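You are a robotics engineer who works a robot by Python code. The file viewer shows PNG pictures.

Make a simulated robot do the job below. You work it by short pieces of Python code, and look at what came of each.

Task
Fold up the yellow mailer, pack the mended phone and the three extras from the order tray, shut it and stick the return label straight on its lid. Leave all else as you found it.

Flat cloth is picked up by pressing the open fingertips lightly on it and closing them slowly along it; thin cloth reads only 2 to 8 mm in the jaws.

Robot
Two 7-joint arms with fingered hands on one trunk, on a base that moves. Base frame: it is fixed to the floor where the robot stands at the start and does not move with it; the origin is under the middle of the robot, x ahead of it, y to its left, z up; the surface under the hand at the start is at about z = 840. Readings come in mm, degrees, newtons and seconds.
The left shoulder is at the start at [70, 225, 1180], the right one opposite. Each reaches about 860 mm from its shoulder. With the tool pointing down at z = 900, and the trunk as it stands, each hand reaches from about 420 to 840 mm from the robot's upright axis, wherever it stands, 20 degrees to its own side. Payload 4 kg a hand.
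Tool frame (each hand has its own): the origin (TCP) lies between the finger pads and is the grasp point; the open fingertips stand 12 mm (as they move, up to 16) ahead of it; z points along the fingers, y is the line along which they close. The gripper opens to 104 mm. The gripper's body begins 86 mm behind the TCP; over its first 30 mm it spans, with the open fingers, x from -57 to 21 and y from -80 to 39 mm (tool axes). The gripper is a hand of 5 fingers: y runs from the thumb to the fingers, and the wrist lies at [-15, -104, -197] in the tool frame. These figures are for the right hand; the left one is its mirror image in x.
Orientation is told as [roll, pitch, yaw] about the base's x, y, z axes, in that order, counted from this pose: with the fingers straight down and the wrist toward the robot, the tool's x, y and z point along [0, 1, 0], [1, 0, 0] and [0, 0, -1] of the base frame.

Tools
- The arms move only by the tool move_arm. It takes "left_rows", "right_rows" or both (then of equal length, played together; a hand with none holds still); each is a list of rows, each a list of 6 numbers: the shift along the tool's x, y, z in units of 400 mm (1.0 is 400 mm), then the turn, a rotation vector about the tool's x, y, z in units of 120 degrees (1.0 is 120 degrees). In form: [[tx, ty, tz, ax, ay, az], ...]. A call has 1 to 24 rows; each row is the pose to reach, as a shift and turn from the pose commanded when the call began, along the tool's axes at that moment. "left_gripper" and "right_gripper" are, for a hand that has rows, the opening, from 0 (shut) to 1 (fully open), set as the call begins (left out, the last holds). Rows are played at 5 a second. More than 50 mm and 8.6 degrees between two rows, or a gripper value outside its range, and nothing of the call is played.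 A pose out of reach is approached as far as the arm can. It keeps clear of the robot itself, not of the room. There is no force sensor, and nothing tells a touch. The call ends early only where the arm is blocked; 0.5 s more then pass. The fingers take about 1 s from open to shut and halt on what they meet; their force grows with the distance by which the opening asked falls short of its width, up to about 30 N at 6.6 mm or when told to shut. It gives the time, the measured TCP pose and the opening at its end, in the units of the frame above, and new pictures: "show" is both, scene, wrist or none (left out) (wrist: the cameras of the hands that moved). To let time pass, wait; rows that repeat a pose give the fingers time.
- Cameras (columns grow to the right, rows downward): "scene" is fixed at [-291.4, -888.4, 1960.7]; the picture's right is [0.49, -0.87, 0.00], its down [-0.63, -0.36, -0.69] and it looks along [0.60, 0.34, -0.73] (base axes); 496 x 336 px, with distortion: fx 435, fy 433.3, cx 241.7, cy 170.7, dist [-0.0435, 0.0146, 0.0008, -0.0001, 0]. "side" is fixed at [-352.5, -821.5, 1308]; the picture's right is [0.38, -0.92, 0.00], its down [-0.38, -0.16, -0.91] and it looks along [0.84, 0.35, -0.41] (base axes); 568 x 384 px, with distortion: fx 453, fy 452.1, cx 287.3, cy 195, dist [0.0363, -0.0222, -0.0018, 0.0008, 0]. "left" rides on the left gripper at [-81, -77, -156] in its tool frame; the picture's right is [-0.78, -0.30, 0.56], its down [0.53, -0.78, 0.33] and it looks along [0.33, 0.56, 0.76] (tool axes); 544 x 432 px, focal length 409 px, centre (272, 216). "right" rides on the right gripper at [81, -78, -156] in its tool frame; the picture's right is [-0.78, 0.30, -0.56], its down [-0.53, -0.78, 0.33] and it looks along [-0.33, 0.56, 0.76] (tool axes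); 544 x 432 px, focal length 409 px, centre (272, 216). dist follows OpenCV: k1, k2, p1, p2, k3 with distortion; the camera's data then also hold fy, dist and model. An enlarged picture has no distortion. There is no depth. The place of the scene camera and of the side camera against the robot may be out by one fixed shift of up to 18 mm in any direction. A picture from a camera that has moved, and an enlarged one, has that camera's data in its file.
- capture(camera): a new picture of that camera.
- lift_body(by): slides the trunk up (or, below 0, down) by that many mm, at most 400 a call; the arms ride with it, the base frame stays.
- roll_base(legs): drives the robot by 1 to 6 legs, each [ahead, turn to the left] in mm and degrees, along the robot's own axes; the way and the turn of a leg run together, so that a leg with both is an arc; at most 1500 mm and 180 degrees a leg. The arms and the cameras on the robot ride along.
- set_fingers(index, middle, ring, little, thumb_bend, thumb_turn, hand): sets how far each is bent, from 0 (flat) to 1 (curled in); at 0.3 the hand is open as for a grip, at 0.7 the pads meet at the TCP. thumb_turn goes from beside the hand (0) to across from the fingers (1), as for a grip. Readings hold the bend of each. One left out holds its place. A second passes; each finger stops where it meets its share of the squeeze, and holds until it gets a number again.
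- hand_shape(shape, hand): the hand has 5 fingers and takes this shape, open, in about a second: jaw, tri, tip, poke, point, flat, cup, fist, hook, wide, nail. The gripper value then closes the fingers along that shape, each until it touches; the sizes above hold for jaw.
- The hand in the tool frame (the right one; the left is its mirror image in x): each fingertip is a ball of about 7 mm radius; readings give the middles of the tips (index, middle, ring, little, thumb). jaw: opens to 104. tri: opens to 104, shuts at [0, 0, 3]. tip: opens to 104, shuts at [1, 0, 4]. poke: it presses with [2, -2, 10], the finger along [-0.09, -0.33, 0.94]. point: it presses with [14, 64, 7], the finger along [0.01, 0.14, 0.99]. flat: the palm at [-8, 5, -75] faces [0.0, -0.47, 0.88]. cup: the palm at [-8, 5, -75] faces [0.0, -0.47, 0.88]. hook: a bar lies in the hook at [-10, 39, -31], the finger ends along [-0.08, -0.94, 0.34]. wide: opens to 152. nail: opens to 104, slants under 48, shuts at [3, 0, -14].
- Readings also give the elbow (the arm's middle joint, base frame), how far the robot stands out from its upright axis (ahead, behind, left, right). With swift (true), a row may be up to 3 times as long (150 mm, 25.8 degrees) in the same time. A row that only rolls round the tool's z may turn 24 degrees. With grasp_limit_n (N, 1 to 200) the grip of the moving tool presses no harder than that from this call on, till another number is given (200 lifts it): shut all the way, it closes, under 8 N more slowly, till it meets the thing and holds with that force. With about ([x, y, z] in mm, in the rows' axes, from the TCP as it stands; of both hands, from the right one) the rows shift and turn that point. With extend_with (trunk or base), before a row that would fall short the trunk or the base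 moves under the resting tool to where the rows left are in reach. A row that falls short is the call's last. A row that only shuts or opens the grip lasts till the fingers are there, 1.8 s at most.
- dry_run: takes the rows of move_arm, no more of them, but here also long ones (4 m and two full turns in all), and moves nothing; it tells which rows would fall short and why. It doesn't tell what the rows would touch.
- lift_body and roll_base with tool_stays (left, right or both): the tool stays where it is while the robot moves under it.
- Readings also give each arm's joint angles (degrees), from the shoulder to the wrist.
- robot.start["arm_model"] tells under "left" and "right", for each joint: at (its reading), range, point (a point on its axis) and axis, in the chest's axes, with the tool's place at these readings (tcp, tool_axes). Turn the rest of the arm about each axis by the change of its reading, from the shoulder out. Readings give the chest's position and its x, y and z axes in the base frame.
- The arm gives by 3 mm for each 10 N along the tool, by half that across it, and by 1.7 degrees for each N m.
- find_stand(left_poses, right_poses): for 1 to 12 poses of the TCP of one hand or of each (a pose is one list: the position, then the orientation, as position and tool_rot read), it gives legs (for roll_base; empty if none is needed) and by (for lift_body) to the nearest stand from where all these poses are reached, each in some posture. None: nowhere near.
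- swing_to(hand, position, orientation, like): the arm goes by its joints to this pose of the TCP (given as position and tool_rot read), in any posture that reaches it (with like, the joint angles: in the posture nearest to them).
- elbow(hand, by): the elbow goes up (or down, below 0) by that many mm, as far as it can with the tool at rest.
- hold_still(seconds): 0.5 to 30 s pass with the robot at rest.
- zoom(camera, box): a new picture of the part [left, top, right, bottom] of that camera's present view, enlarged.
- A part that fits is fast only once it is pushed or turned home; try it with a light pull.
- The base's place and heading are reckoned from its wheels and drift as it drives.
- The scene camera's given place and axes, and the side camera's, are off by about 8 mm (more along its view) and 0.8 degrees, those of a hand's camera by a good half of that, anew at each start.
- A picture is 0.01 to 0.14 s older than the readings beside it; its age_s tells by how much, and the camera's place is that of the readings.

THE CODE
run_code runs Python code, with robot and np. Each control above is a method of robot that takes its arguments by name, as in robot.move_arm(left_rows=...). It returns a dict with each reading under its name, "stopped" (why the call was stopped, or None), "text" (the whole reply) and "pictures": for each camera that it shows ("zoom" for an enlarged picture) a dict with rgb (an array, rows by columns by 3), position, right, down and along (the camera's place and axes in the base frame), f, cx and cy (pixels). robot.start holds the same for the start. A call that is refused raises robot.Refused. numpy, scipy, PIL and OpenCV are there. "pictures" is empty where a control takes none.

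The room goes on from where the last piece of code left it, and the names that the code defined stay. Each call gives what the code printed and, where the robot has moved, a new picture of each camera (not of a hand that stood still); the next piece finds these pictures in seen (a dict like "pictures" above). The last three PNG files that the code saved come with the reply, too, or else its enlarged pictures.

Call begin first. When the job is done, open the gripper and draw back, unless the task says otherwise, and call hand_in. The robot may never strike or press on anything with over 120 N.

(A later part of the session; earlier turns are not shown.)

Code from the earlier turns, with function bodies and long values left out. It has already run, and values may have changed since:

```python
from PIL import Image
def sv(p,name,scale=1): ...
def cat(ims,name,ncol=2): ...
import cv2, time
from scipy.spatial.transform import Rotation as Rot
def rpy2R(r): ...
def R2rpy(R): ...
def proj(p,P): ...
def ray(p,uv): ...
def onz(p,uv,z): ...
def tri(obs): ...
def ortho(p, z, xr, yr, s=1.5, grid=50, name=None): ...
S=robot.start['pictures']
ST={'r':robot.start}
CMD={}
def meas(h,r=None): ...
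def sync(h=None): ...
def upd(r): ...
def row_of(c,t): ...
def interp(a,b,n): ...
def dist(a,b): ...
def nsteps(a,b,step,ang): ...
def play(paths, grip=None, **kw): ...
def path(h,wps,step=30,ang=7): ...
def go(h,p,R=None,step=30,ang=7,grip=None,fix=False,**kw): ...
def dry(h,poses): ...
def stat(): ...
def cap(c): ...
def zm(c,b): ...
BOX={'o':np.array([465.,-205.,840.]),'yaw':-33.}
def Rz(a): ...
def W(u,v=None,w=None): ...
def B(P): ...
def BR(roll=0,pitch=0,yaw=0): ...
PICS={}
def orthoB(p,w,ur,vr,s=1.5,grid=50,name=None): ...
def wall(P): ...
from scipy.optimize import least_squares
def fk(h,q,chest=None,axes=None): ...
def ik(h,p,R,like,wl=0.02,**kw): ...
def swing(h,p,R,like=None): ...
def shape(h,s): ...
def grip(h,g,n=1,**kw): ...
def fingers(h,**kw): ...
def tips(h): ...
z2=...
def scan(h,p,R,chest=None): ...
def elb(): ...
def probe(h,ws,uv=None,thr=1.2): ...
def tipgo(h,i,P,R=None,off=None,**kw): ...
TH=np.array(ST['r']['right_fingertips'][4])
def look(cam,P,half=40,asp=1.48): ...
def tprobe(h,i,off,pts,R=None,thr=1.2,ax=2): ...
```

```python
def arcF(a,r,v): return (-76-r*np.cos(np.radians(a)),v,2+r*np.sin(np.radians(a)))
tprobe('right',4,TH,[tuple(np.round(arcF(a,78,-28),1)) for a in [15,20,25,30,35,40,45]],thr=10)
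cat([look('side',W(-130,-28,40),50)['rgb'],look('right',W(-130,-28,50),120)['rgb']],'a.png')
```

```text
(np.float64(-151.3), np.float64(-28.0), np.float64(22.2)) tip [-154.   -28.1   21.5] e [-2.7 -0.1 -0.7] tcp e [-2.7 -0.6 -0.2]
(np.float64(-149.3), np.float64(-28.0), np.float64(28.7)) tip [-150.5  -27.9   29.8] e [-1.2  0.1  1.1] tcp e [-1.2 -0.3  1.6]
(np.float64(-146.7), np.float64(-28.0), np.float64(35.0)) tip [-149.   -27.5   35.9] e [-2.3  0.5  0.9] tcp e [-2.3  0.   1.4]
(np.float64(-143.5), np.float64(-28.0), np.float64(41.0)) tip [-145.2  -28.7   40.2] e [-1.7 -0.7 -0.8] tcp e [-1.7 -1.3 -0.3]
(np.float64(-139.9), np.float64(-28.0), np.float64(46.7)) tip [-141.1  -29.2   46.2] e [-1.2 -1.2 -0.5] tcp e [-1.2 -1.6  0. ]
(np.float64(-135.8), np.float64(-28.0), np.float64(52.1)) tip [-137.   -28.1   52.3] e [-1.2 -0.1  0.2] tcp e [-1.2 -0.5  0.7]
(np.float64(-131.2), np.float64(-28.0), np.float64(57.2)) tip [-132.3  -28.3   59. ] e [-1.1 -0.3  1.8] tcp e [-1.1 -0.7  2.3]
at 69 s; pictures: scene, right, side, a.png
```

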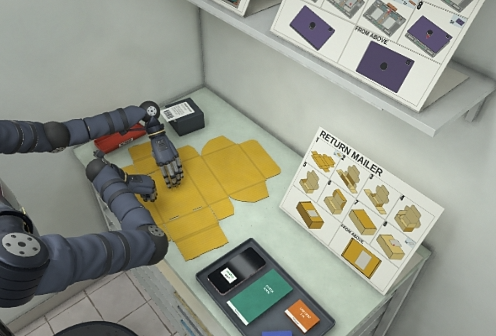

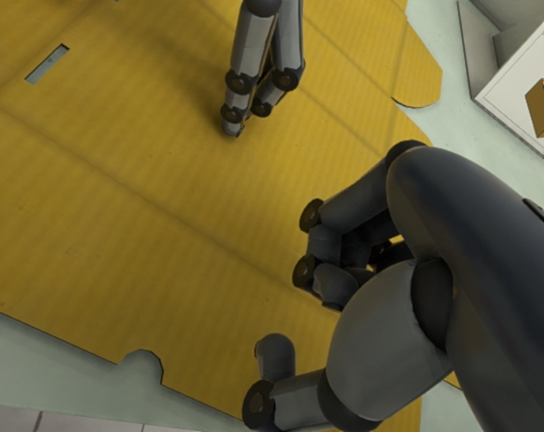

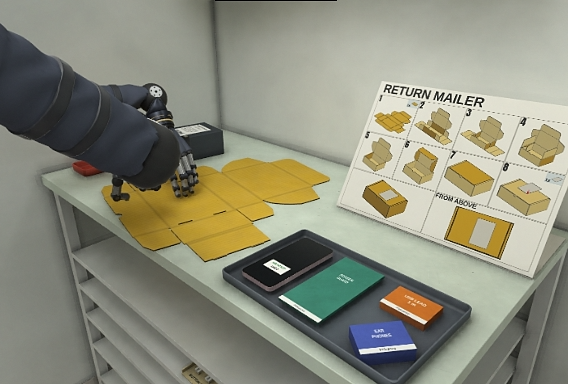

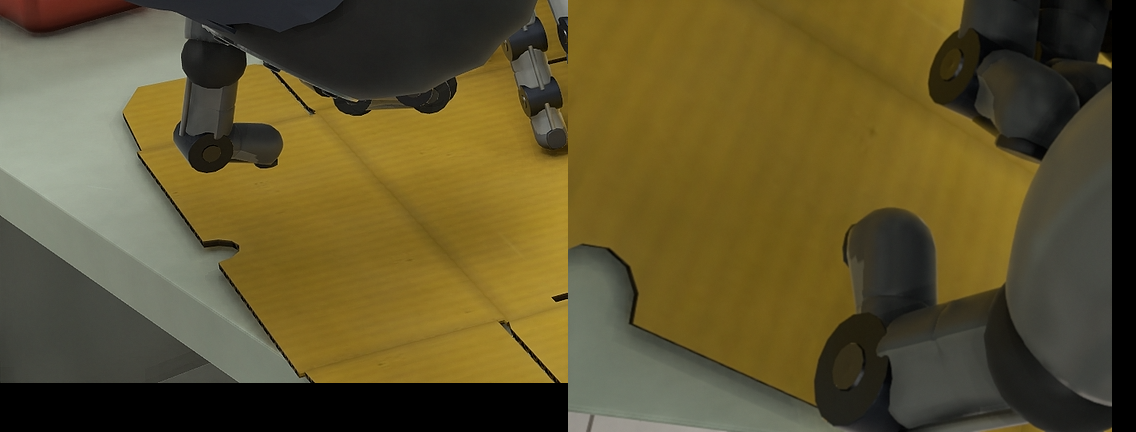

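```python
PICS['r4']=seen['right']
def Rax(ax,a): return Rot.from_rotvec(np.array(ax,float)*np.radians(a)).as_matrix()
G=dict(U=76.5,V=119,H=77.5,EV=117,LV=107.5,LD=150,TK=71)
ANG=dict(F=0,Bk=0,FL=0,FR=0,BL=0,BR=0,L=0,R=0,L2=0,R2=0,L3=0,R3=0,Lid=0,DL=0,DR=0,T=0)
def model(A=None):
    A={**ANG,**(A or {})}; U,V,H,EV,LV=G['U'],G['V'],G['H'],G['EV'],G['LV']; wt=3.0
    def hinge(T,p,ax,a):
        R=Rax(ax,a); p=np.array([p[0],p[1],1.9]); return (T[0]@R, T[0]@(p-R@p)+T[1])
    I=(np.eye(3),np.zeros(3)); out={}; TT={}
    def add(n,T,pts): out[n]=np.array([[a,b,3.4] for a,b in pts])@T[0].T+T[1]; TT[n]=T
    add('base',I,[(-U,-V),(-U,V),(U,V),(U,-V)])
    TF=hinge(I,(-U,0),(0,1,0),A['F']); add('F',TF,[(-U,-EV),(-U-H,-EV),(-U-H,-12),(-U-H+12,0),(-U-H,12),(-U-H,EV),(-U,EV)])
    TB=hinge(I,(U,0),(0,-1,0),A['Bk']); add('Bk',TB,[(U,-EV),(U+H,-EV),(U+H,EV),(U,EV)])
    a0=U+H; a1=a0+G['LD']
    TL=hinge(TB,(a0,0),(0,-1,0),A['Lid']); add('Lid',TL,[(a0,-LV),(a1,-LV),(a1,LV),(a0,LV)])
    TK=hinge(TL,(a1,0),(0,-1,0),A['T']); add('T',TK,[(a1,-102),(a1+52,-102),(a1+65,-97),(a1+71,-83),(a1+71,83),(a1+65,97),(a1+52,102),(a1,102)])
    for s,n in [(1,'L'),(-1,'R')]:
        T=hinge(TF,(0,s*EV),(s,0,0),A['F'+n]); add('F'+n,T,[(-U-3,s*EV),(-U-3,s*189),(-U-60,s*189),(-U-72,s*163),(-U-75,s*EV)])
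        T=hinge(TB,(0,s*EV),(s,0,0),A['B'+n]); add('B'+n,T,[(U+3,s*EV),(U+3,s*189),(U+60,s*189),(U+72,s*163),(U+75,s*EV)])
        T=hinge(TL,(0,s*LV),(s,0,0),A['D'+n]); add('D'+n,T,[(a0+2,s*LV),(a0+10,s*127),(a0+32,s*150),(a0+66,s*175),(a0+119,s*175),(a0+143,s*LV)])
        T1=hinge(I,(0,s*V),(s,0,0),A[n]); add(n,T1,[(-78,s*V),(-78,s*196.5),(78,s*196.5),(78,s*V)])
        T2=hinge(T1,(0,s*196.5),(s,0,0),A[n+'2']); add(n+'2',T2,[(-73.5,s*196.5),(-73.5,s*203),(73.5,s*203),(73.5,s*196.5)])
        T3=hinge(T2,(0,s*203),(s,0,0),A[n+'3']); add(n+'3',T3,[(-73.5,s*203),(-71,s*279),(71,s*279),(73.5,s*203)])
        for k in (1,-1): add('slot%s%d'%(n,k),I,[(k*25,s*111),(k*56,s*111),(k*56,s*116),(k*25,s*116)])
    model.T=TT
    return out
def overlay(p,A=None,scale=1,only=None,pts=None):
    im=np.asarray(p['rgb']).astype(np.uint8)
    im=cv2.resize(im,None,fx=scale,fy=scale,interpolation=cv2.INTER_CUBIC) if scale!=1 else im.copy()
    for n,P in model(A).items():
        if only and n not in only: continue
        Pw=W(P)
        if (((Pw-p['position'])@p['along'])<20).any(): continue
        uv=(proj(p,Pw)*scale-0.5)
        cv2.polylines(im,[np.round(uv*16).astype(np.int32)],True,(0,0,255),1,cv2.LINE_AA,4)
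    if pts is not None:
        for q in pts:
            c=proj(p,q)*scale-0.5; cv2.circle(im,(int(round(c[0])),int(round(c[1]))),3,(255,0,0),1,cv2.LINE_AA)
    return im
zz=z2 if False else None
Z1=dict(rgb=np.array(Image.open('z1.png')),position=S['side']['position'],right=S['side']['right'],down=S['side']['down'],along=S['side']['along'],f=957.4,cx=456.5,cy=180.6)
def ymask(rgb):
    x=np.asarray(rgb).astype(float); return ((x[...,0]-x[...,2])/(x[...,0]+20)>0.4)&(x[...,1]>0.68*x[...,0])&(x[...,0]>70)
def campert(p,x):
    R=Rot.from_rotvec(np.radians(x[3:6])).as_matrix(); q=dict(p)
    q['position']=np.array(p['position'])+x[:3]
    for k in ['right','down','along']: q[k]=R@np.array(p[k])
    return q
from scipy import ndimage as ndi
def outline_pts():
    M=model(); P=[]
    segs={'F':[1,4],'T':[0,3,6],'FL':[1,2,3],'FR':[1,2,3],'BL':[1,2,3],'BR':[1,2,3],'DL':[3,4],'DR':[3,4],'L3':[0,1,2],'R3':[0,1,2]}
    for n,ii in segs.items():
        for i in ii:
            a,b=M[n][i],M[n][(i+1)%len(M[n])]; k=max(2,int(np.linalg.norm(a-b)/8))
            for t in np.linspace(0.12,0.88,k): P.append(a+(b-a)*t)
    return np.array(P)
def sdf(rgb):
    m=ymask(rgb); m=ndi.binary_opening(m); lab,n=ndi.label(m); m=lab==(np.argmax(np.bincount(lab.ravel())[1:])+1); m=ndi.binary_fill_holes(m)
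    return np.where(m,-(ndi.distance_transform_edt(m)-0.5),ndi.distance_transform_edt(~m)-0.5)
OP=W(outline_pts()); D=sdf(Z1['rgb'])
def f(x):
    uv=proj(campert(Z1,x),OP)-0.5
    return np.r_[ndi.map_coordinates(D,[uv[:,1],uv[:,0]],order=1,mode='nearest'),x[:3]/12,x[3:]/0.8]
s=least_squares(f,np.zeros(6),loss='soft_l1',diff_step=None,x_scale=[10,10,10,1,1,1]); print(s.x,np.std(s.fun[:-6]))
CAL={'side':s.x}
Image.fromarray(overlay(campert(Z1,s.x),scale=2)).save('a.png')
Image.fromarray(overlay(PICS['r4'],scale=2)).save('b.png')
```

```text
[ 15.12949665 -11.53928927 -12.4059587    0.43156125  -0.11499163
   0.78710088] 0.37028779131856554
at 69 s; pictures: a.png, b.png
```

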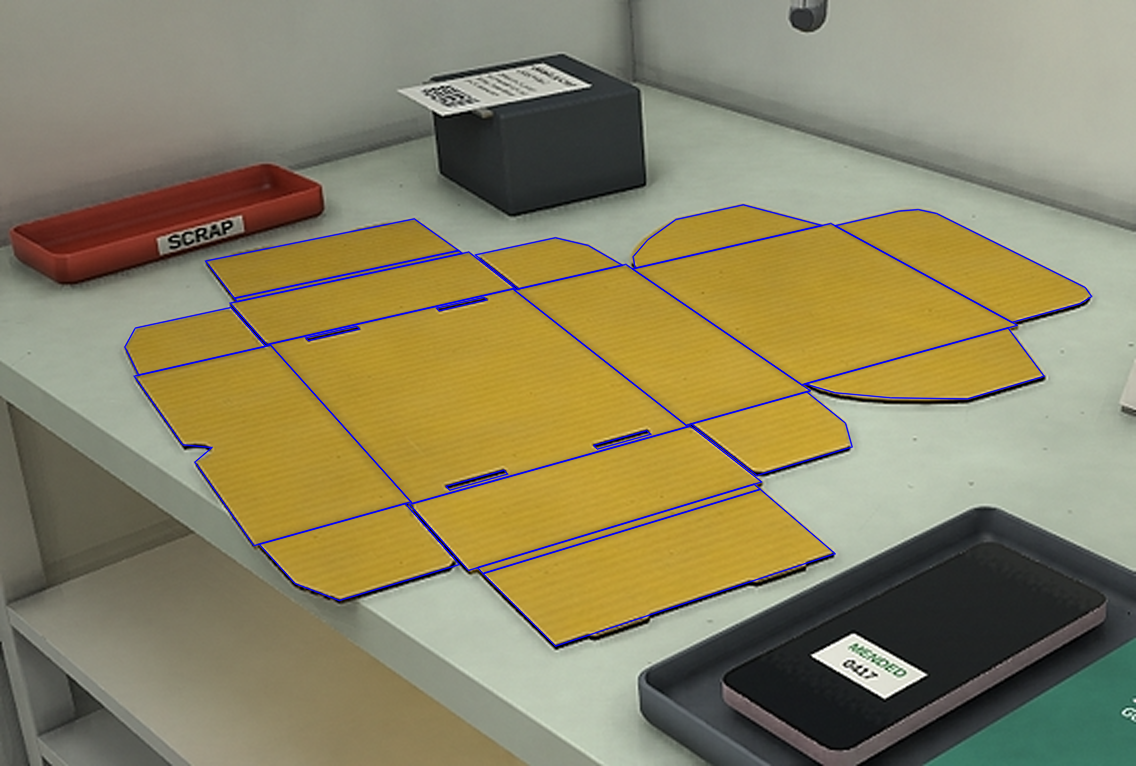

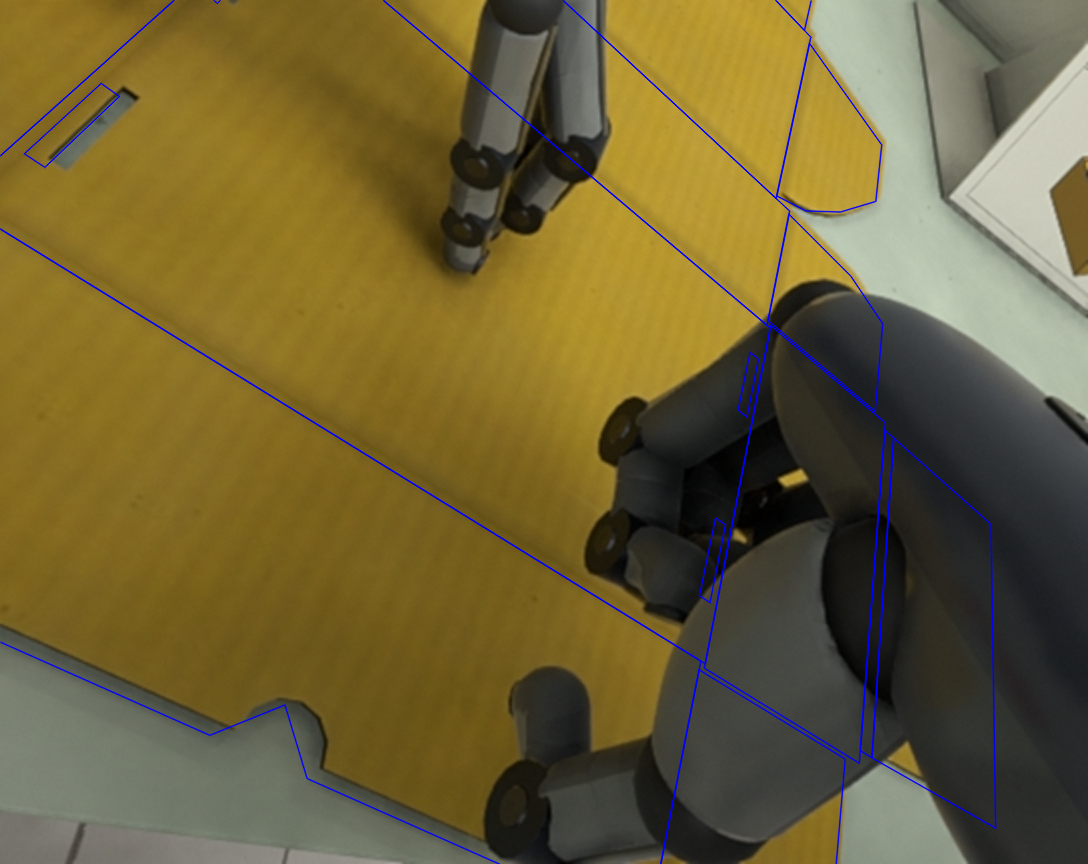

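```python
SIDE=campert(S['side'],CAL['side'])
def sidez(P,half=60,asp=1.48):
    c=proj(SIDE,P)
    b=[c[0]-half,c[1]-half/asp,c[0]+half,c[1]+half/asp]
    dx=max(0,-b[0])-max(0,b[2]-568); dy=max(0,-b[1])-max(0,b[3]-384)
    b=[b[0]+dx,b[1]+dy,b[2]+dx,b[3]+dy]
    return campert(zm('side',b),CAL['side'])
def save(im,n): Image.fromarray(im).save(n)
tipgo('right',4,W(-215,-90,70),BR(),off=TH)
p=B(CMD['left'][0]); go('left',W(p[0]-22,p[1],p[2]),step=4)
z=sidez(W(60,0,0),150)
def fitflat(z,x0=(0,0,0)):
    D=sdf(z['rgb']); P0=outline_pts()
    def f(x):
        uv=proj(z,W(P0@Rz(x[2]).T+[x[0],x[1],0]))-0.5
        return ndi.map_coordinates(D,[uv[:,1],uv[:,0]],order=1,mode='nearest')
    s=least_squares(f,np.array(x0,float),loss='cauchy',f_scale=0.7); return s.x,np.median(np.abs(s.fun))
x,e=fitflat(z,(-18,0,0)); print(x,e)
BOX['o']=W(x[0],x[1],0); BOX['yaw']+=x[2]
save(overlay(z,scale=2),'a.png'); stat(); print(B(tips('left')).round(1))
```

```text
[4.21991378 0.62168299 0.0354719 ] 0.39199634388144144
left [488.1, -137.9, 854.4] [0.6, -0.3, -122.8] w 103.9 j [39.6, 24.4, -30.0, 58.5, 73.9, -88.4, -91.7] elb [288.8, 97.0, 1074.6] err [ 1.3 -1.7  3.4]
right [255.7, -188.8, 895.4] [-0.2, 0.0, -33.5] w 24.8 j [45.6, 3.4, -93.7, 107.4, 10.0, -110.1, 104.8] elb [96.8, -445.4, 1068.6] err [-2.1  1.9  0.6]
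base [-105.3, -120.5, -22.4] chest [-102.5, -119.3, 1299.3] t 72.5
[[-28.9  20.6  11.9]
 [-13.1  19.7  10.8]
 [  5.1  18.6  14.5]
 [ 19.8  21.7  35. ]
 [-24.7 137.6  11.6]]
at 73 s; pictures: scene, right, left, side, a.png
```

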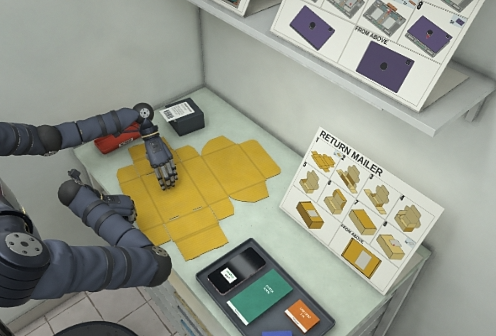

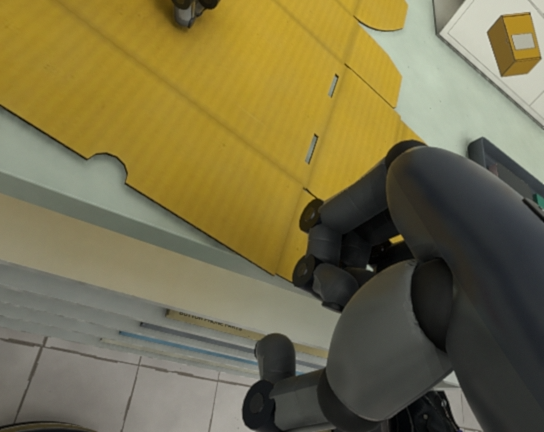

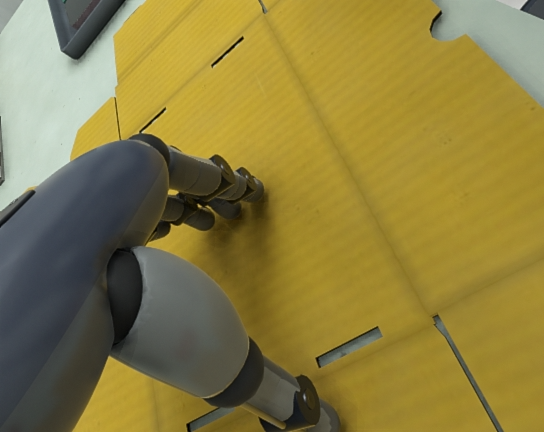

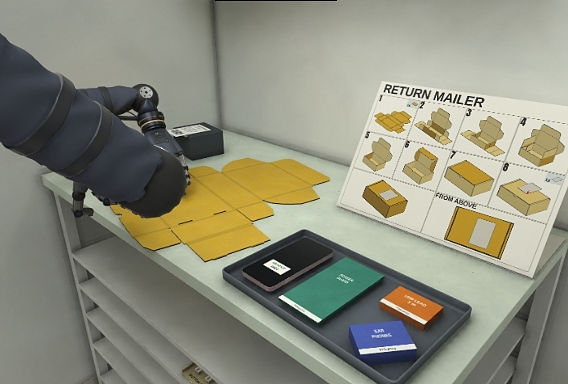

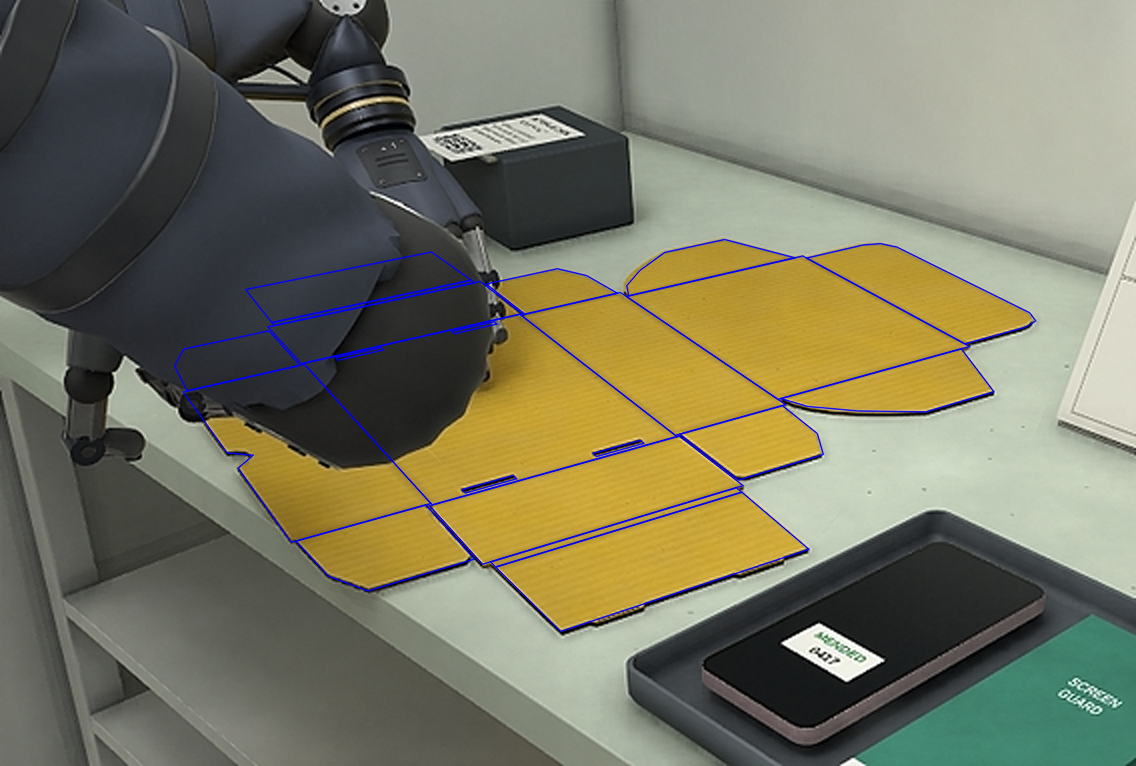

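```python
p=B(CMD['left'][0]); go('left',W(p[0],p[1],24)); go('left',W(5,60,24),BR(yaw=-90),fix=True); go('left',W(5,60,10.5),step=4)
print(B(tips('left')).round(1))
tipgo('right',4,W(-180,-128,20),BR(),off=TH)
tipgo('right',4,W(-168,-128,-7),BR(),off=TH,fix=True)
tprobe('right',4,TH,[(-160,-128,-7),(-156,-128,-7)],thr=10)
cat([sidez(W(-150,-128,10),30)['rgb'],look('right',W(-150,-128,0),80)['rgb']],'a.png')
```

```text
[[1.600e+00 2.400e+00 1.230e+01]
 [1.800e+01 1.100e+00 1.090e+01]
 [3.560e+01 1.000e-01 1.470e+01]
 [5.050e+01 3.100e+00 3.500e+01]
 [6.500e+00 1.193e+02 1.210e+01]]
(-160, -128, -7) tip [-161.2 -126.7   -6. ] e [-1.2  1.3  1. ] tcp e [-1.1  1.3  1.8]
(-156, -128, -7) tip [-156.6 -126.    -5.5] e [-0.6  2.   1.5] tcp e [-0.4  2.1  2.3]
at 79 s; pictures: scene, right, left, side, a.png
```

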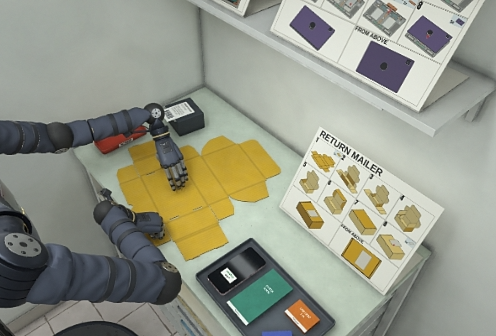

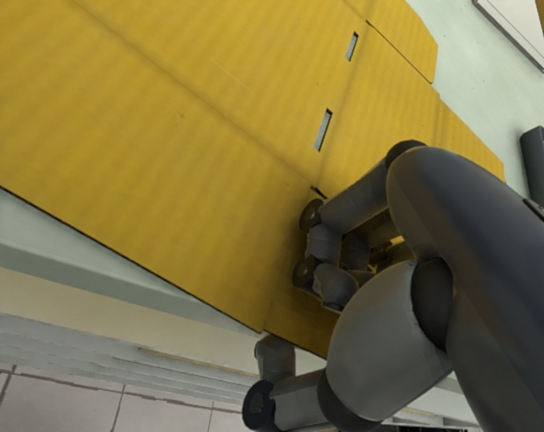

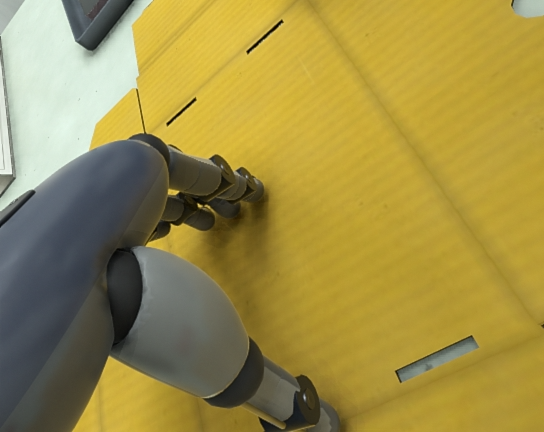

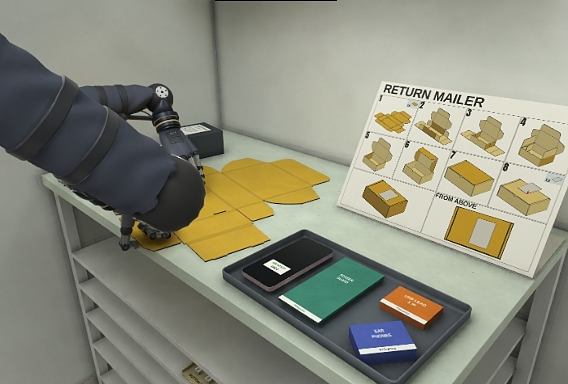

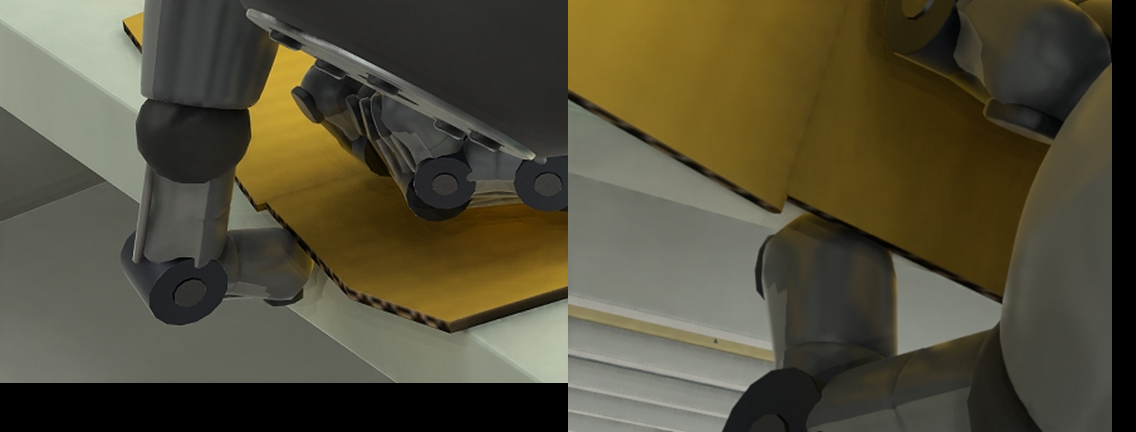

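```python
np.set_printoptions(suppress=True,precision=1,linewidth=160)
def tippath(h,off,pts,R=None,step=5,ang=5,**kw):
    wps=[]
    for k,q in enumerate(pts):
        Rk=(R[k] if isinstance(R,list) else (R if R is not None else CMD[h][1]))
        wps.append((W(*q)-Rk@np.array(off),Rk))
    return play({h:path(h,wps,step,ang)},**kw)
def wallpt(a,r,d=9.5):
    # ball centre outside a wall at angle a, distance r from crease: (outward, up)
    a=np.radians(a); return r*np.cos(a)+d*np.sin(a), 2+r*np.sin(a)-d*np.cos(a)
def ptF(a,r,v,d=9.5):
    o,w=wallpt(a,r,d); return (-76.5-o,v,w)
tippath('right',TH,[(-155,-128,-3),(-154,-128,2),(-151.5,-128,6),(-148,-127,10),(-144,-122,13),(-144,-100,15)],step=3)
tippath('right',TH,[ptF(a,66,-95) for a in [25,30,35,40,45]],step=5)
print(B(tips('right'))[4])
z=sidez(W(-100,-60,30),70); 
cat([overlay(z,dict(F=45)),overlay(cap('left'),dict(F=45))],'a.png')
```

```text
[-130.7  -96.2   35.8]
at 86 s; pictures: scene, right, left, side, a.png
```

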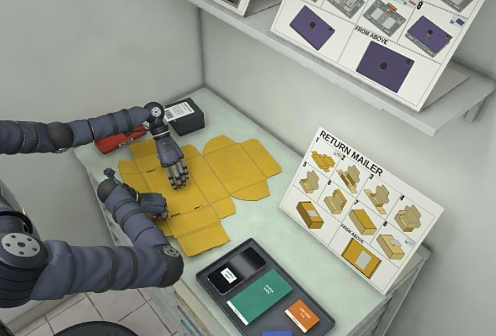

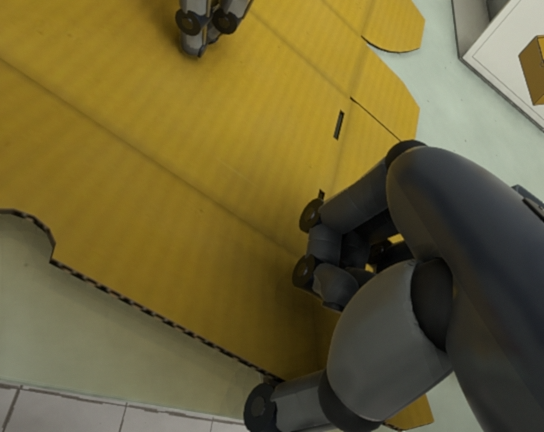

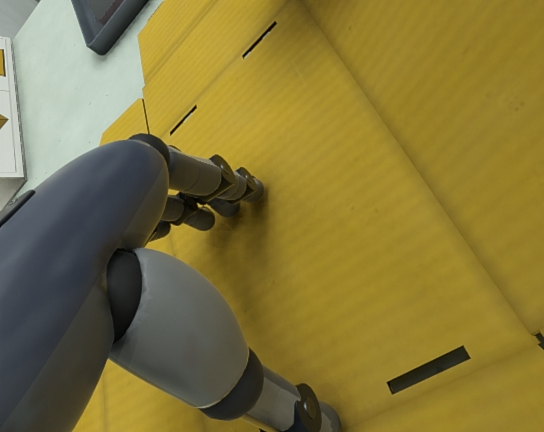

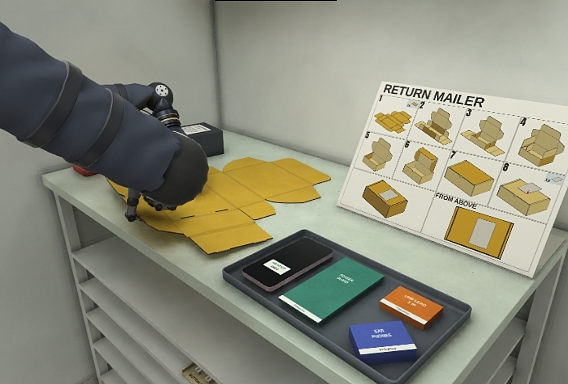

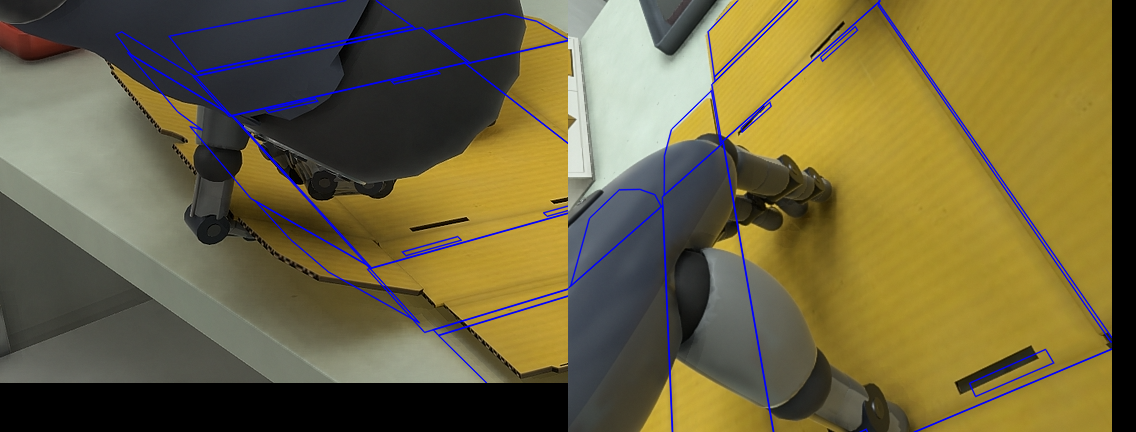

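```python
stat(); print(B(tips('left'))); print(ST['r']['left_fingertips'],ST['r']['left_bend']); print(B(tips('right'))); print(ST['r']['right_fingertips'])
z=sidez(W(80,-100,0),120); save(overlay(z,dict(F=25),scale=2),'a.png')
save(overlay(cap('right'),dict(F=25),scale=2),'b.png')
```

```text
left [503.8, -172.1, 857.8] [0.8, -1.1, -122.9] w 97.3 j [45.7, 18.9, -31.2, 48.1, 72.7, -87.4, -94.5] elb [305.4, 57.1, 1089.8] err [ 1.5 -2.6  7.3]
right [329.8, -243.8, 861.8] [0.2, 0.2, -32.7] w 25.8 j [50.3, 8.6, -91.9, 95.9, 13.7, -92.8, 99.6] elb [98.9, -477.5, 1088.5] err [-0.3 -0.5 -5. ]
base [-105.4, -120.5, -22.4] chest [-104.4, -120.5, 1300.0] t 85.9
[[  2.8   0.6  16.1]
 [ 19.4  -1.4  14.4]
 [ 36.8  -1.5  18.9]
 [ 51.5   1.8  39.3]
 [  8.5 118.4  15.9]]
[[-5.2, 58.0, 2.7], [11.3, 60.0, 4.7], [28.8, 60.3, 0.5], [43.8, 57.4, -19.8], [1.0, -59.8, 0.8]] [0.3, 0.29, 0.3, 0.3, 0.35, 0.97]
[[-111.1  -91.5   71.2]
 [-102.7 -105.9   68.2]
 [-105.9 -121.8   76.8]
 [-105.5 -132.6   83.5]
 [-130.7  -96.2   35.8]]
[[5.3, -12.5, -49.3], [-9.1, -4.2, -46.4], [-25.0, -7.6, -55.1], [-35.8, -7.3, -61.8], [0.7, -32.0, -13.9]]
at 89 s; pictures: a.png, b.png
```

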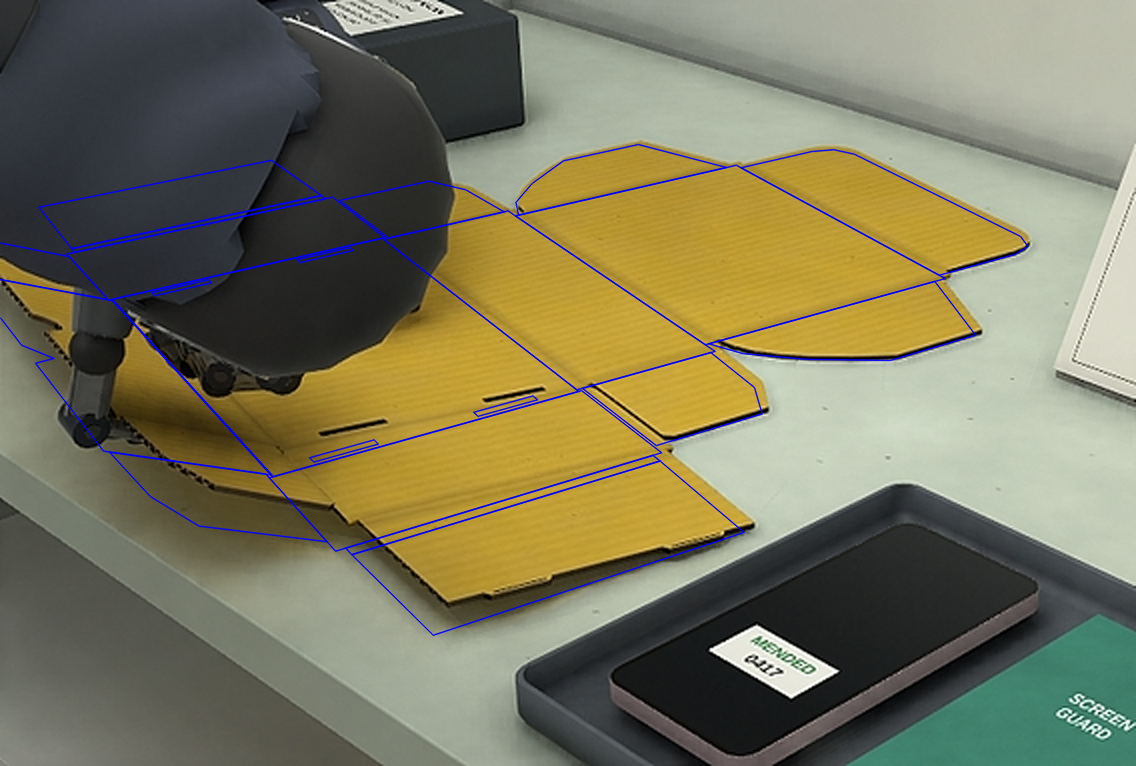

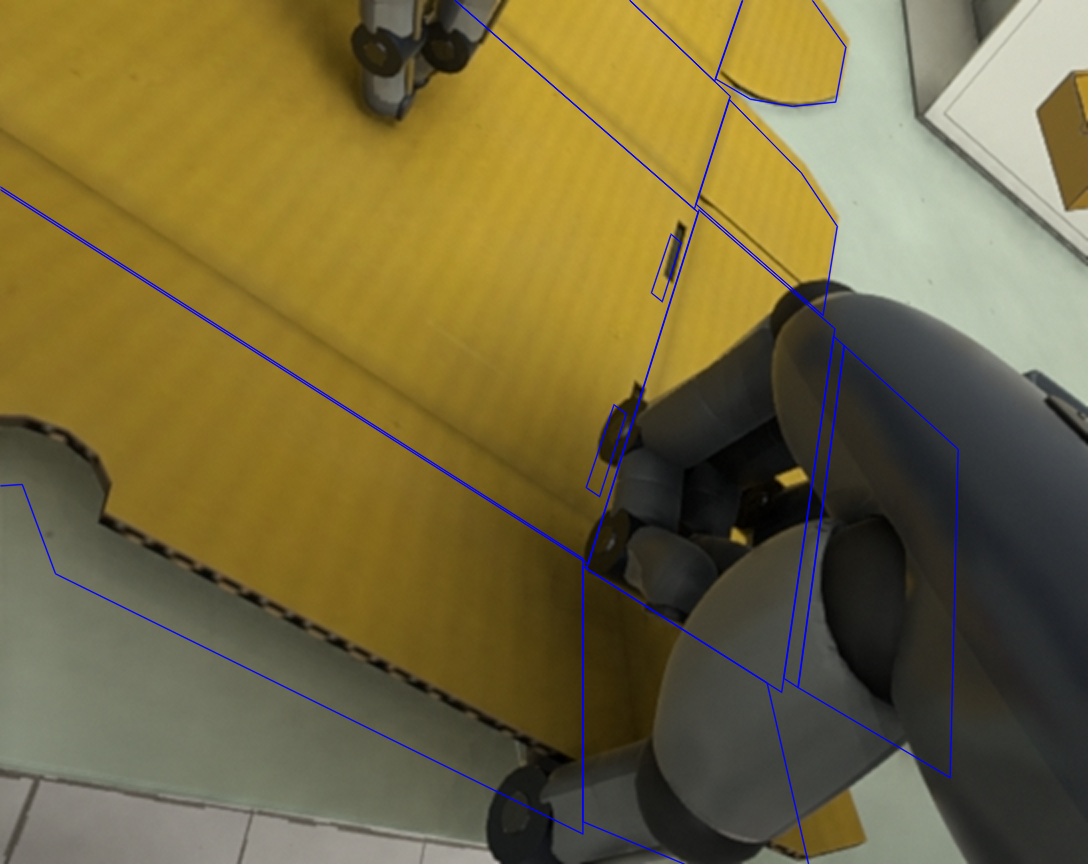

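```python
tippath('right',TH,[ptF(35,68,-95),ptF(25,70,-95),(-152,-95,14),(-170,-95,14)],step=5)
stat()
z=sidez(W(20,-100,0),120); save(overlay(z,dict(F=15),scale=2),'a.png')
save(overlay(cap('right'),dict(F=15),scale=2),'b.png')
```

```text
left [503.4, -170.0, 853.6] [0.3, -0.5, -123.2] w 97.2 j [45.6, 18.8, -31.6, 47.9, 72.2, -87.3, -94.6] elb [303.6, 59.1, 1088.8] err [ 1.1 -0.5  3.1]
right [296.4, -220.8, 836.4] [0.3, 0.4, -32.8] w 24.8 j [46.4, 7.1, -95.3, 96.4, 10.0, -94.4, 103.6] elb [88.5, -465.0, 1070.4] err [-0.1  0.6 -2.4]
base [-105.3, -120.5, -22.4] chest [-102.6, -121.5, 1300.1] t 94.2
at 95 s; pictures: scene, right, left, side, a.png, b.png
```

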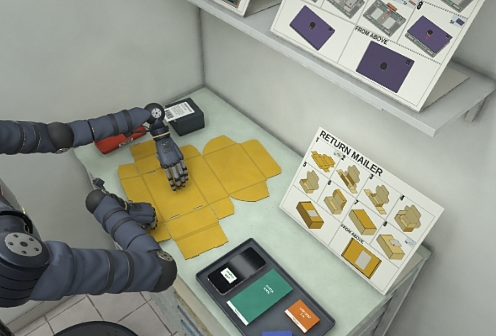

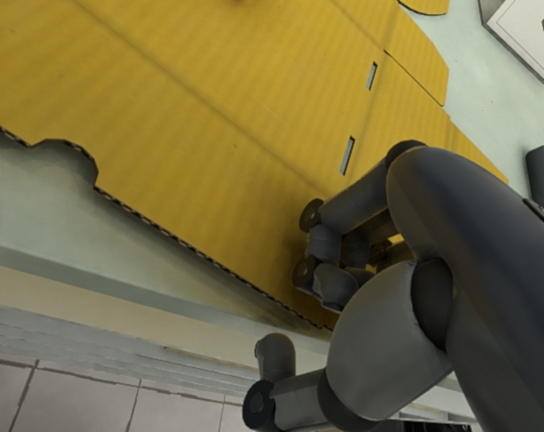

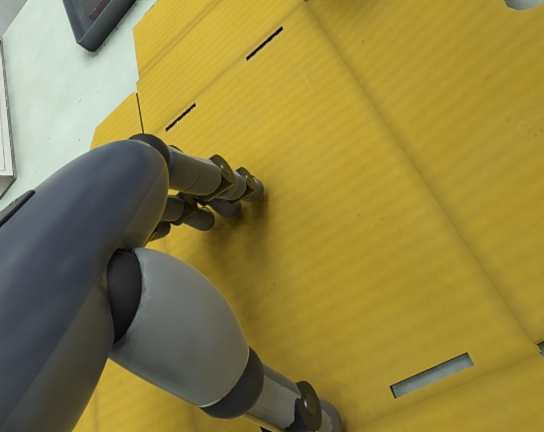

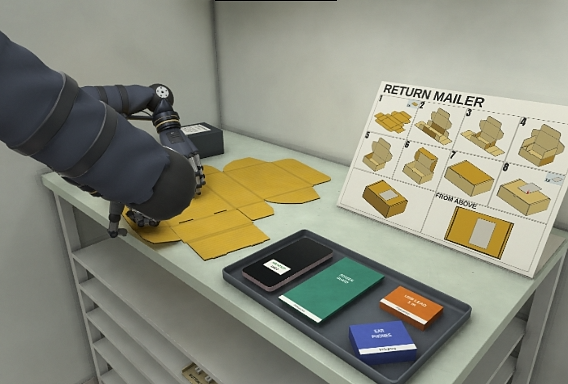

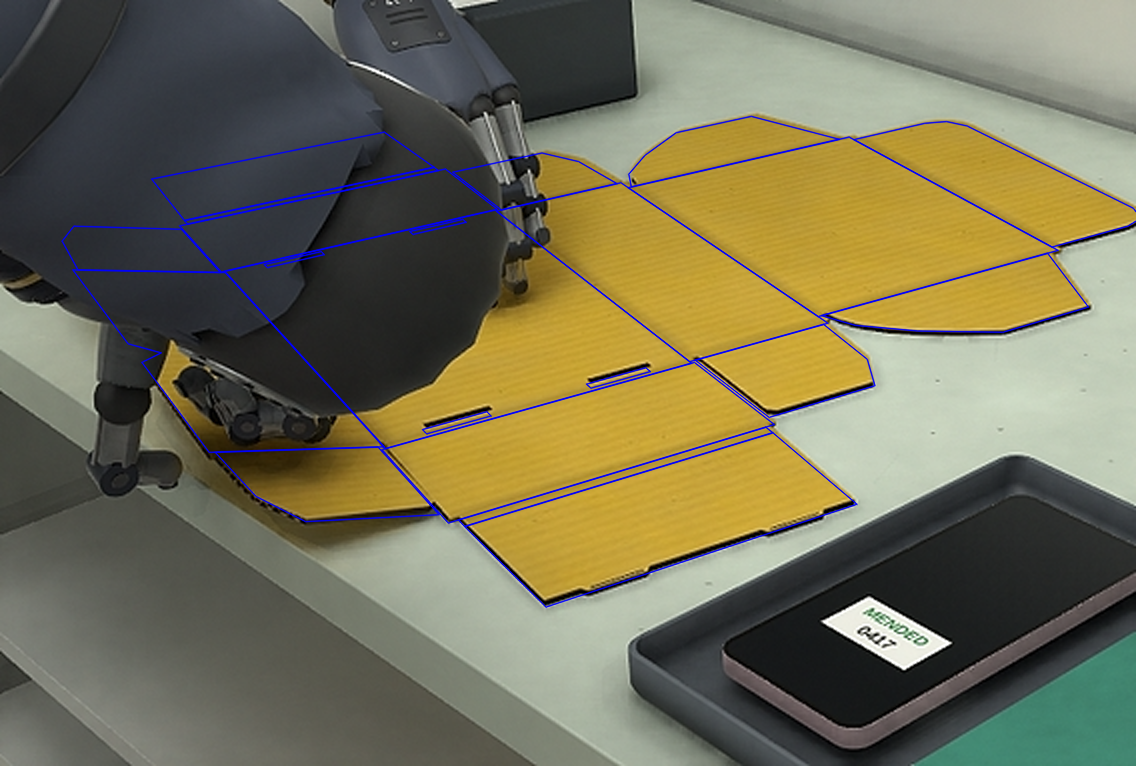

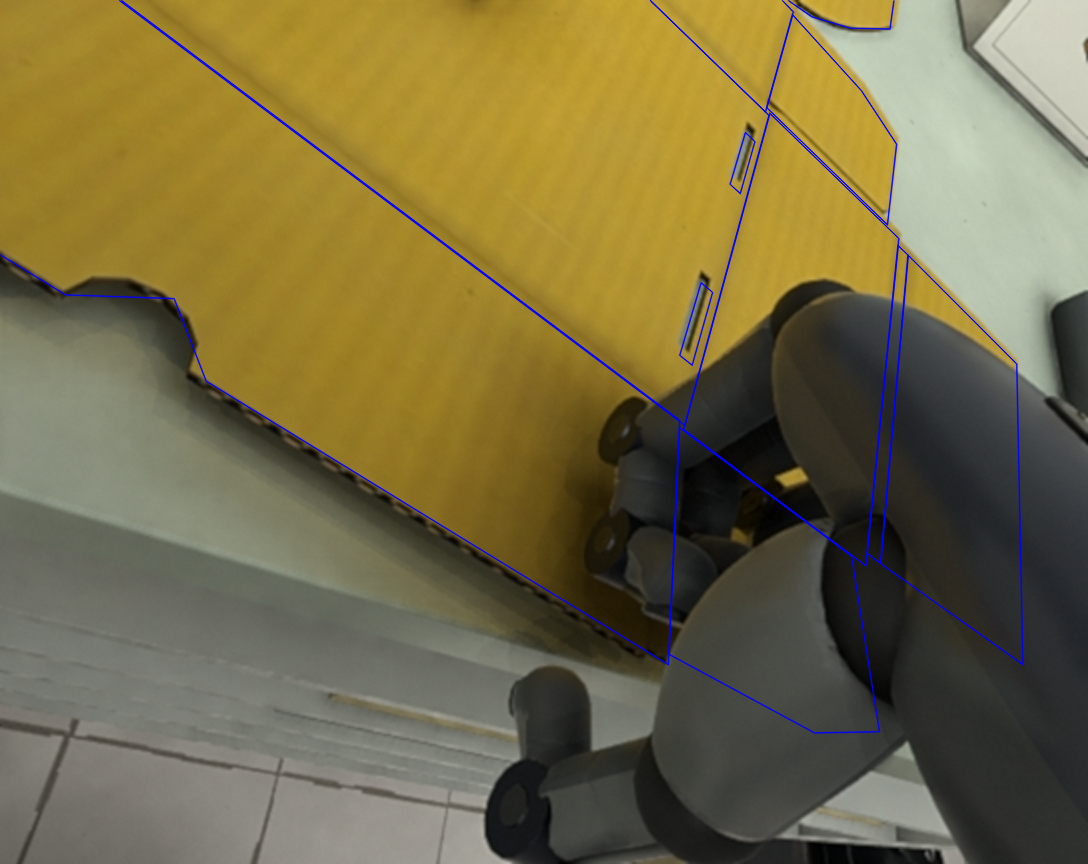

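```python
p=B(CMD['left'][0]); go('left',W(p[0],p[1],40),step=10); sync('left'); go('left',W(0,90,120),BR(yaw=-40))
p=B(CMD['right'][0]); go('right',W(p[0]-10,p[1],60)); go('right',W(-120,-170,120),BR(yaw=25))
print(elb()); print(ST['r']['stands out'])
hd=np.radians(ST['r']['robot x, y, heading'][2]); fw=np.array([np.cos(hd),np.sin(hd),0])
ch=np.array(ST['r']['chest position'])+fw*95+[0,0,-130]
print(B(ch))
for h,p,R in [('left',W(345,50,0),BR(0,-12,0)),('right',W(215,-80,10),BR(yaw=35)),('right',W(-140,-70,20),BR(yaw=45)),('left',W(-140,70,20),BR(yaw=-45))]:
    scan(h,p,R,chest=ch); print()
```

```text
160
[660.0, 270.0, 458.0, 429.0]
[-435.9 -213.6  330.3]
left [ 65. -13.  30.  25. -19. -39. -18.] err 0.0 elb [-103.   15.  207.] wall 390.0
left [ 63.  -7.  -0.  25.   3. -40.  -8.] err 0.0 elb [-107.   40.  199.] wall 365.0
left [ 65.  -0. -30.  25.  24. -38.   3.] err 0.0 elb [-107.   66.  205.] wall 339.0
left [ 69.   4. -60.  25.  47. -34.  13.] err 0.0 elb [-104.   86.  222.] wall 320.0
left [ 75.   6. -90.  25.  70. -28.  19.] err 0.0 elb [-98.  94. 247.] wall 314.0
left [  81.    4. -120.   25.   98.  -22.   21.] err 0.0 elb [-91.  88. 272.] wall 321.0

right [ 41. -22.  -1.  69.  -8. -76. -15.] err 0.9 elb [-137. -259.  112.] wall 651.0
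right [ 41. -22.  -1.  69.  -8. -76. -14.] err 0.0 elb [-137. -259.  112.] wall 651.0
right [ 46.  -3. -30.  69.  16. -74.   7.] err 0.0 elb [ -86. -346.  115.] wall 746.0
right [ 59.  10. -60.  69.  38. -65.  26.] err 0.0 elb [ -35. -407.  172.] wall 817.0
right [ 76.  15. -90.  69.  55. -52.  41.] err 0.0 elb [  -4. -425.  254.] wall 841.0
right [  93.   10. -120.   69.   73.  -35.   52.] err 0.0 elb [   4. -400.  339.] wall 818.0

right [-14. -22. -45. 129. -25. -93. -10.] err 2.2 elb [-410. -298.   35.] wall 630.0
right [-14. -22. -45. 129. -25. -93. -10.] err 1.3 elb [-410. -298.   35.] wall 630.0
right [-14. -22. -45. 129. -26. -93. -10.] err 0.5 elb [-410. -298.   35.] wall 630.0
right [  14.   -0.  -60.  129.   -5. -103.   26.] err 0.0 elb [-241. -385.   13.] wall 751.0
right [ 56.  11. -90. 129.  23. -95.  72.] err 0.0 elb [ -49. -415.  149.] wall 822.0
right [  99.   -0. -120.  129.   38.  -71.  112.] err 0.0 elb [  -7. -341.  370.] wall 758.0

left [  -3.    8.   19.  137.   49. -114.  -43.] err 0.5 elb [-415.   74.    4.] wall 266.0
left [-11.  53.   0. 137.  67. -72. -17.] err 0.0 elb [-476.  278.  134.] wall 53.0
left [  7.  80. -30. 137.  69. -45.  -5.] err 0.0 elb [-445.  343.  267.] wall -4.0
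left [ 35.  84. -60. 137.  69. -40.  -2.] err 0.0 elb [-433.  349.  294.] wall -7.0
left [ 64.  85. -90. 137.  69. -37.  -0.] err 0.0 elb [-427.  350.  308.] wall -7.0
left [  92.   84. -120.  137.   68.  -34.    2.] err 0.0 elb [-419.  351.  323.] wall -6.0
at 102 s; pictures: scene, right, left, side
```

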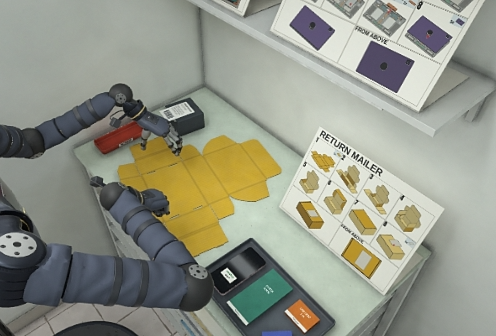

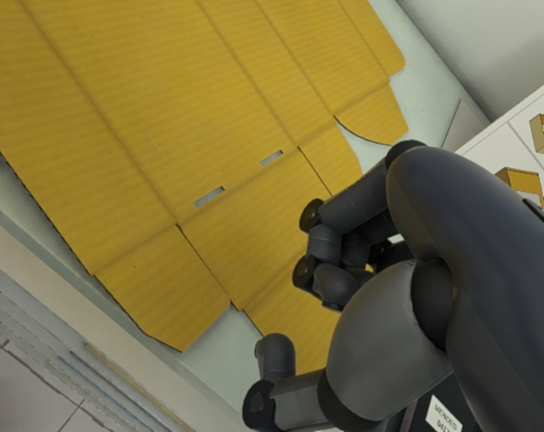

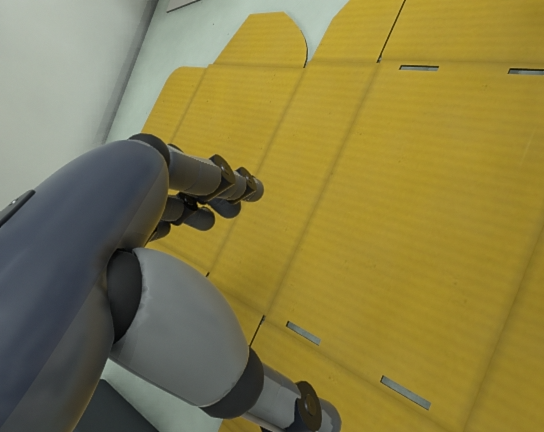

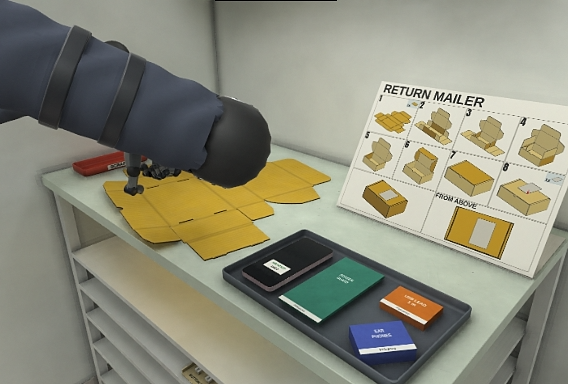

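```python
def guard(h):
    e=np.array(ST['r'][h+'_elbow'])
    if h=='left':
        for k in range(3):
            e=np.array(ST['r']['left_elbow'])
            if wall(e)>=115: break
            r=upd(robot.elbow(hand='left',by=-35 if e[2]>1010 else 60)); print('elbow fix',wall(e).round(),e[2],'->',wall(r['left_elbow']).round(),r['left_elbow'][2])
    e=np.array(ST['r'][h+'_elbow'])
    if e[2]<985:
        r=upd(robot.elbow(hand=h,by=50)); print('elbow up',h,e[2],r[h+'_elbow'][2], wall(r[h+'_elbow']).round())
def gg(h,p,R=None,seg=50,sang=18,fix=False,**kw):
    if R is None: R=CMD[h][1]
    a=CMD[h]; b=(np.asarray(p,float),R)
    for t in interp(a,b,nsteps(a,b,seg,sang)):
        if not go(h,t[0],t[1],**kw): return False
        guard(h)
    if fix: go(h,p,R,fix=True)
    return True
go('left',W(20,60,130),BR(yaw=-40)); print(elb())
r=upd(robot.roll_base(legs=[[90,0]])); sync(); stat(); print(elb())
print(B(CMD['left'][0]),B(CMD['right'][0]))
cat([overlay(cap('left'),dict(F=15)),overlay(cap('right'),dict(F=15))],'a.png')
```

```text
185
left [598.2, -211.2, 968.1] [0.0, -0.2, -73.1] w 97.3 j [35.6, 26.2, -22.7, 87.1, 54.7, -78.6, -28.5] elb [356.9, 81.8, 1069.7] err [0. 0. 0.]
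right [356.0, -326.1, 957.0] [0.3, 0.1, -7.8] w 24.8 j [59.3, 29.2, -89.8, 124.6, 23.4, -86.1, 80.5] elb [139.6, -619.6, 1147.8] err [0. 0. 0.]
base [-22.1, -156.3, -22.3] chest [-21.9, -153.8, 1299.9] t 107.1
186
[108.1  77.6 128.1] [ -31.7 -151.1  117. ]
at 107 s; pictures: scene, right, left, side, a.png
```

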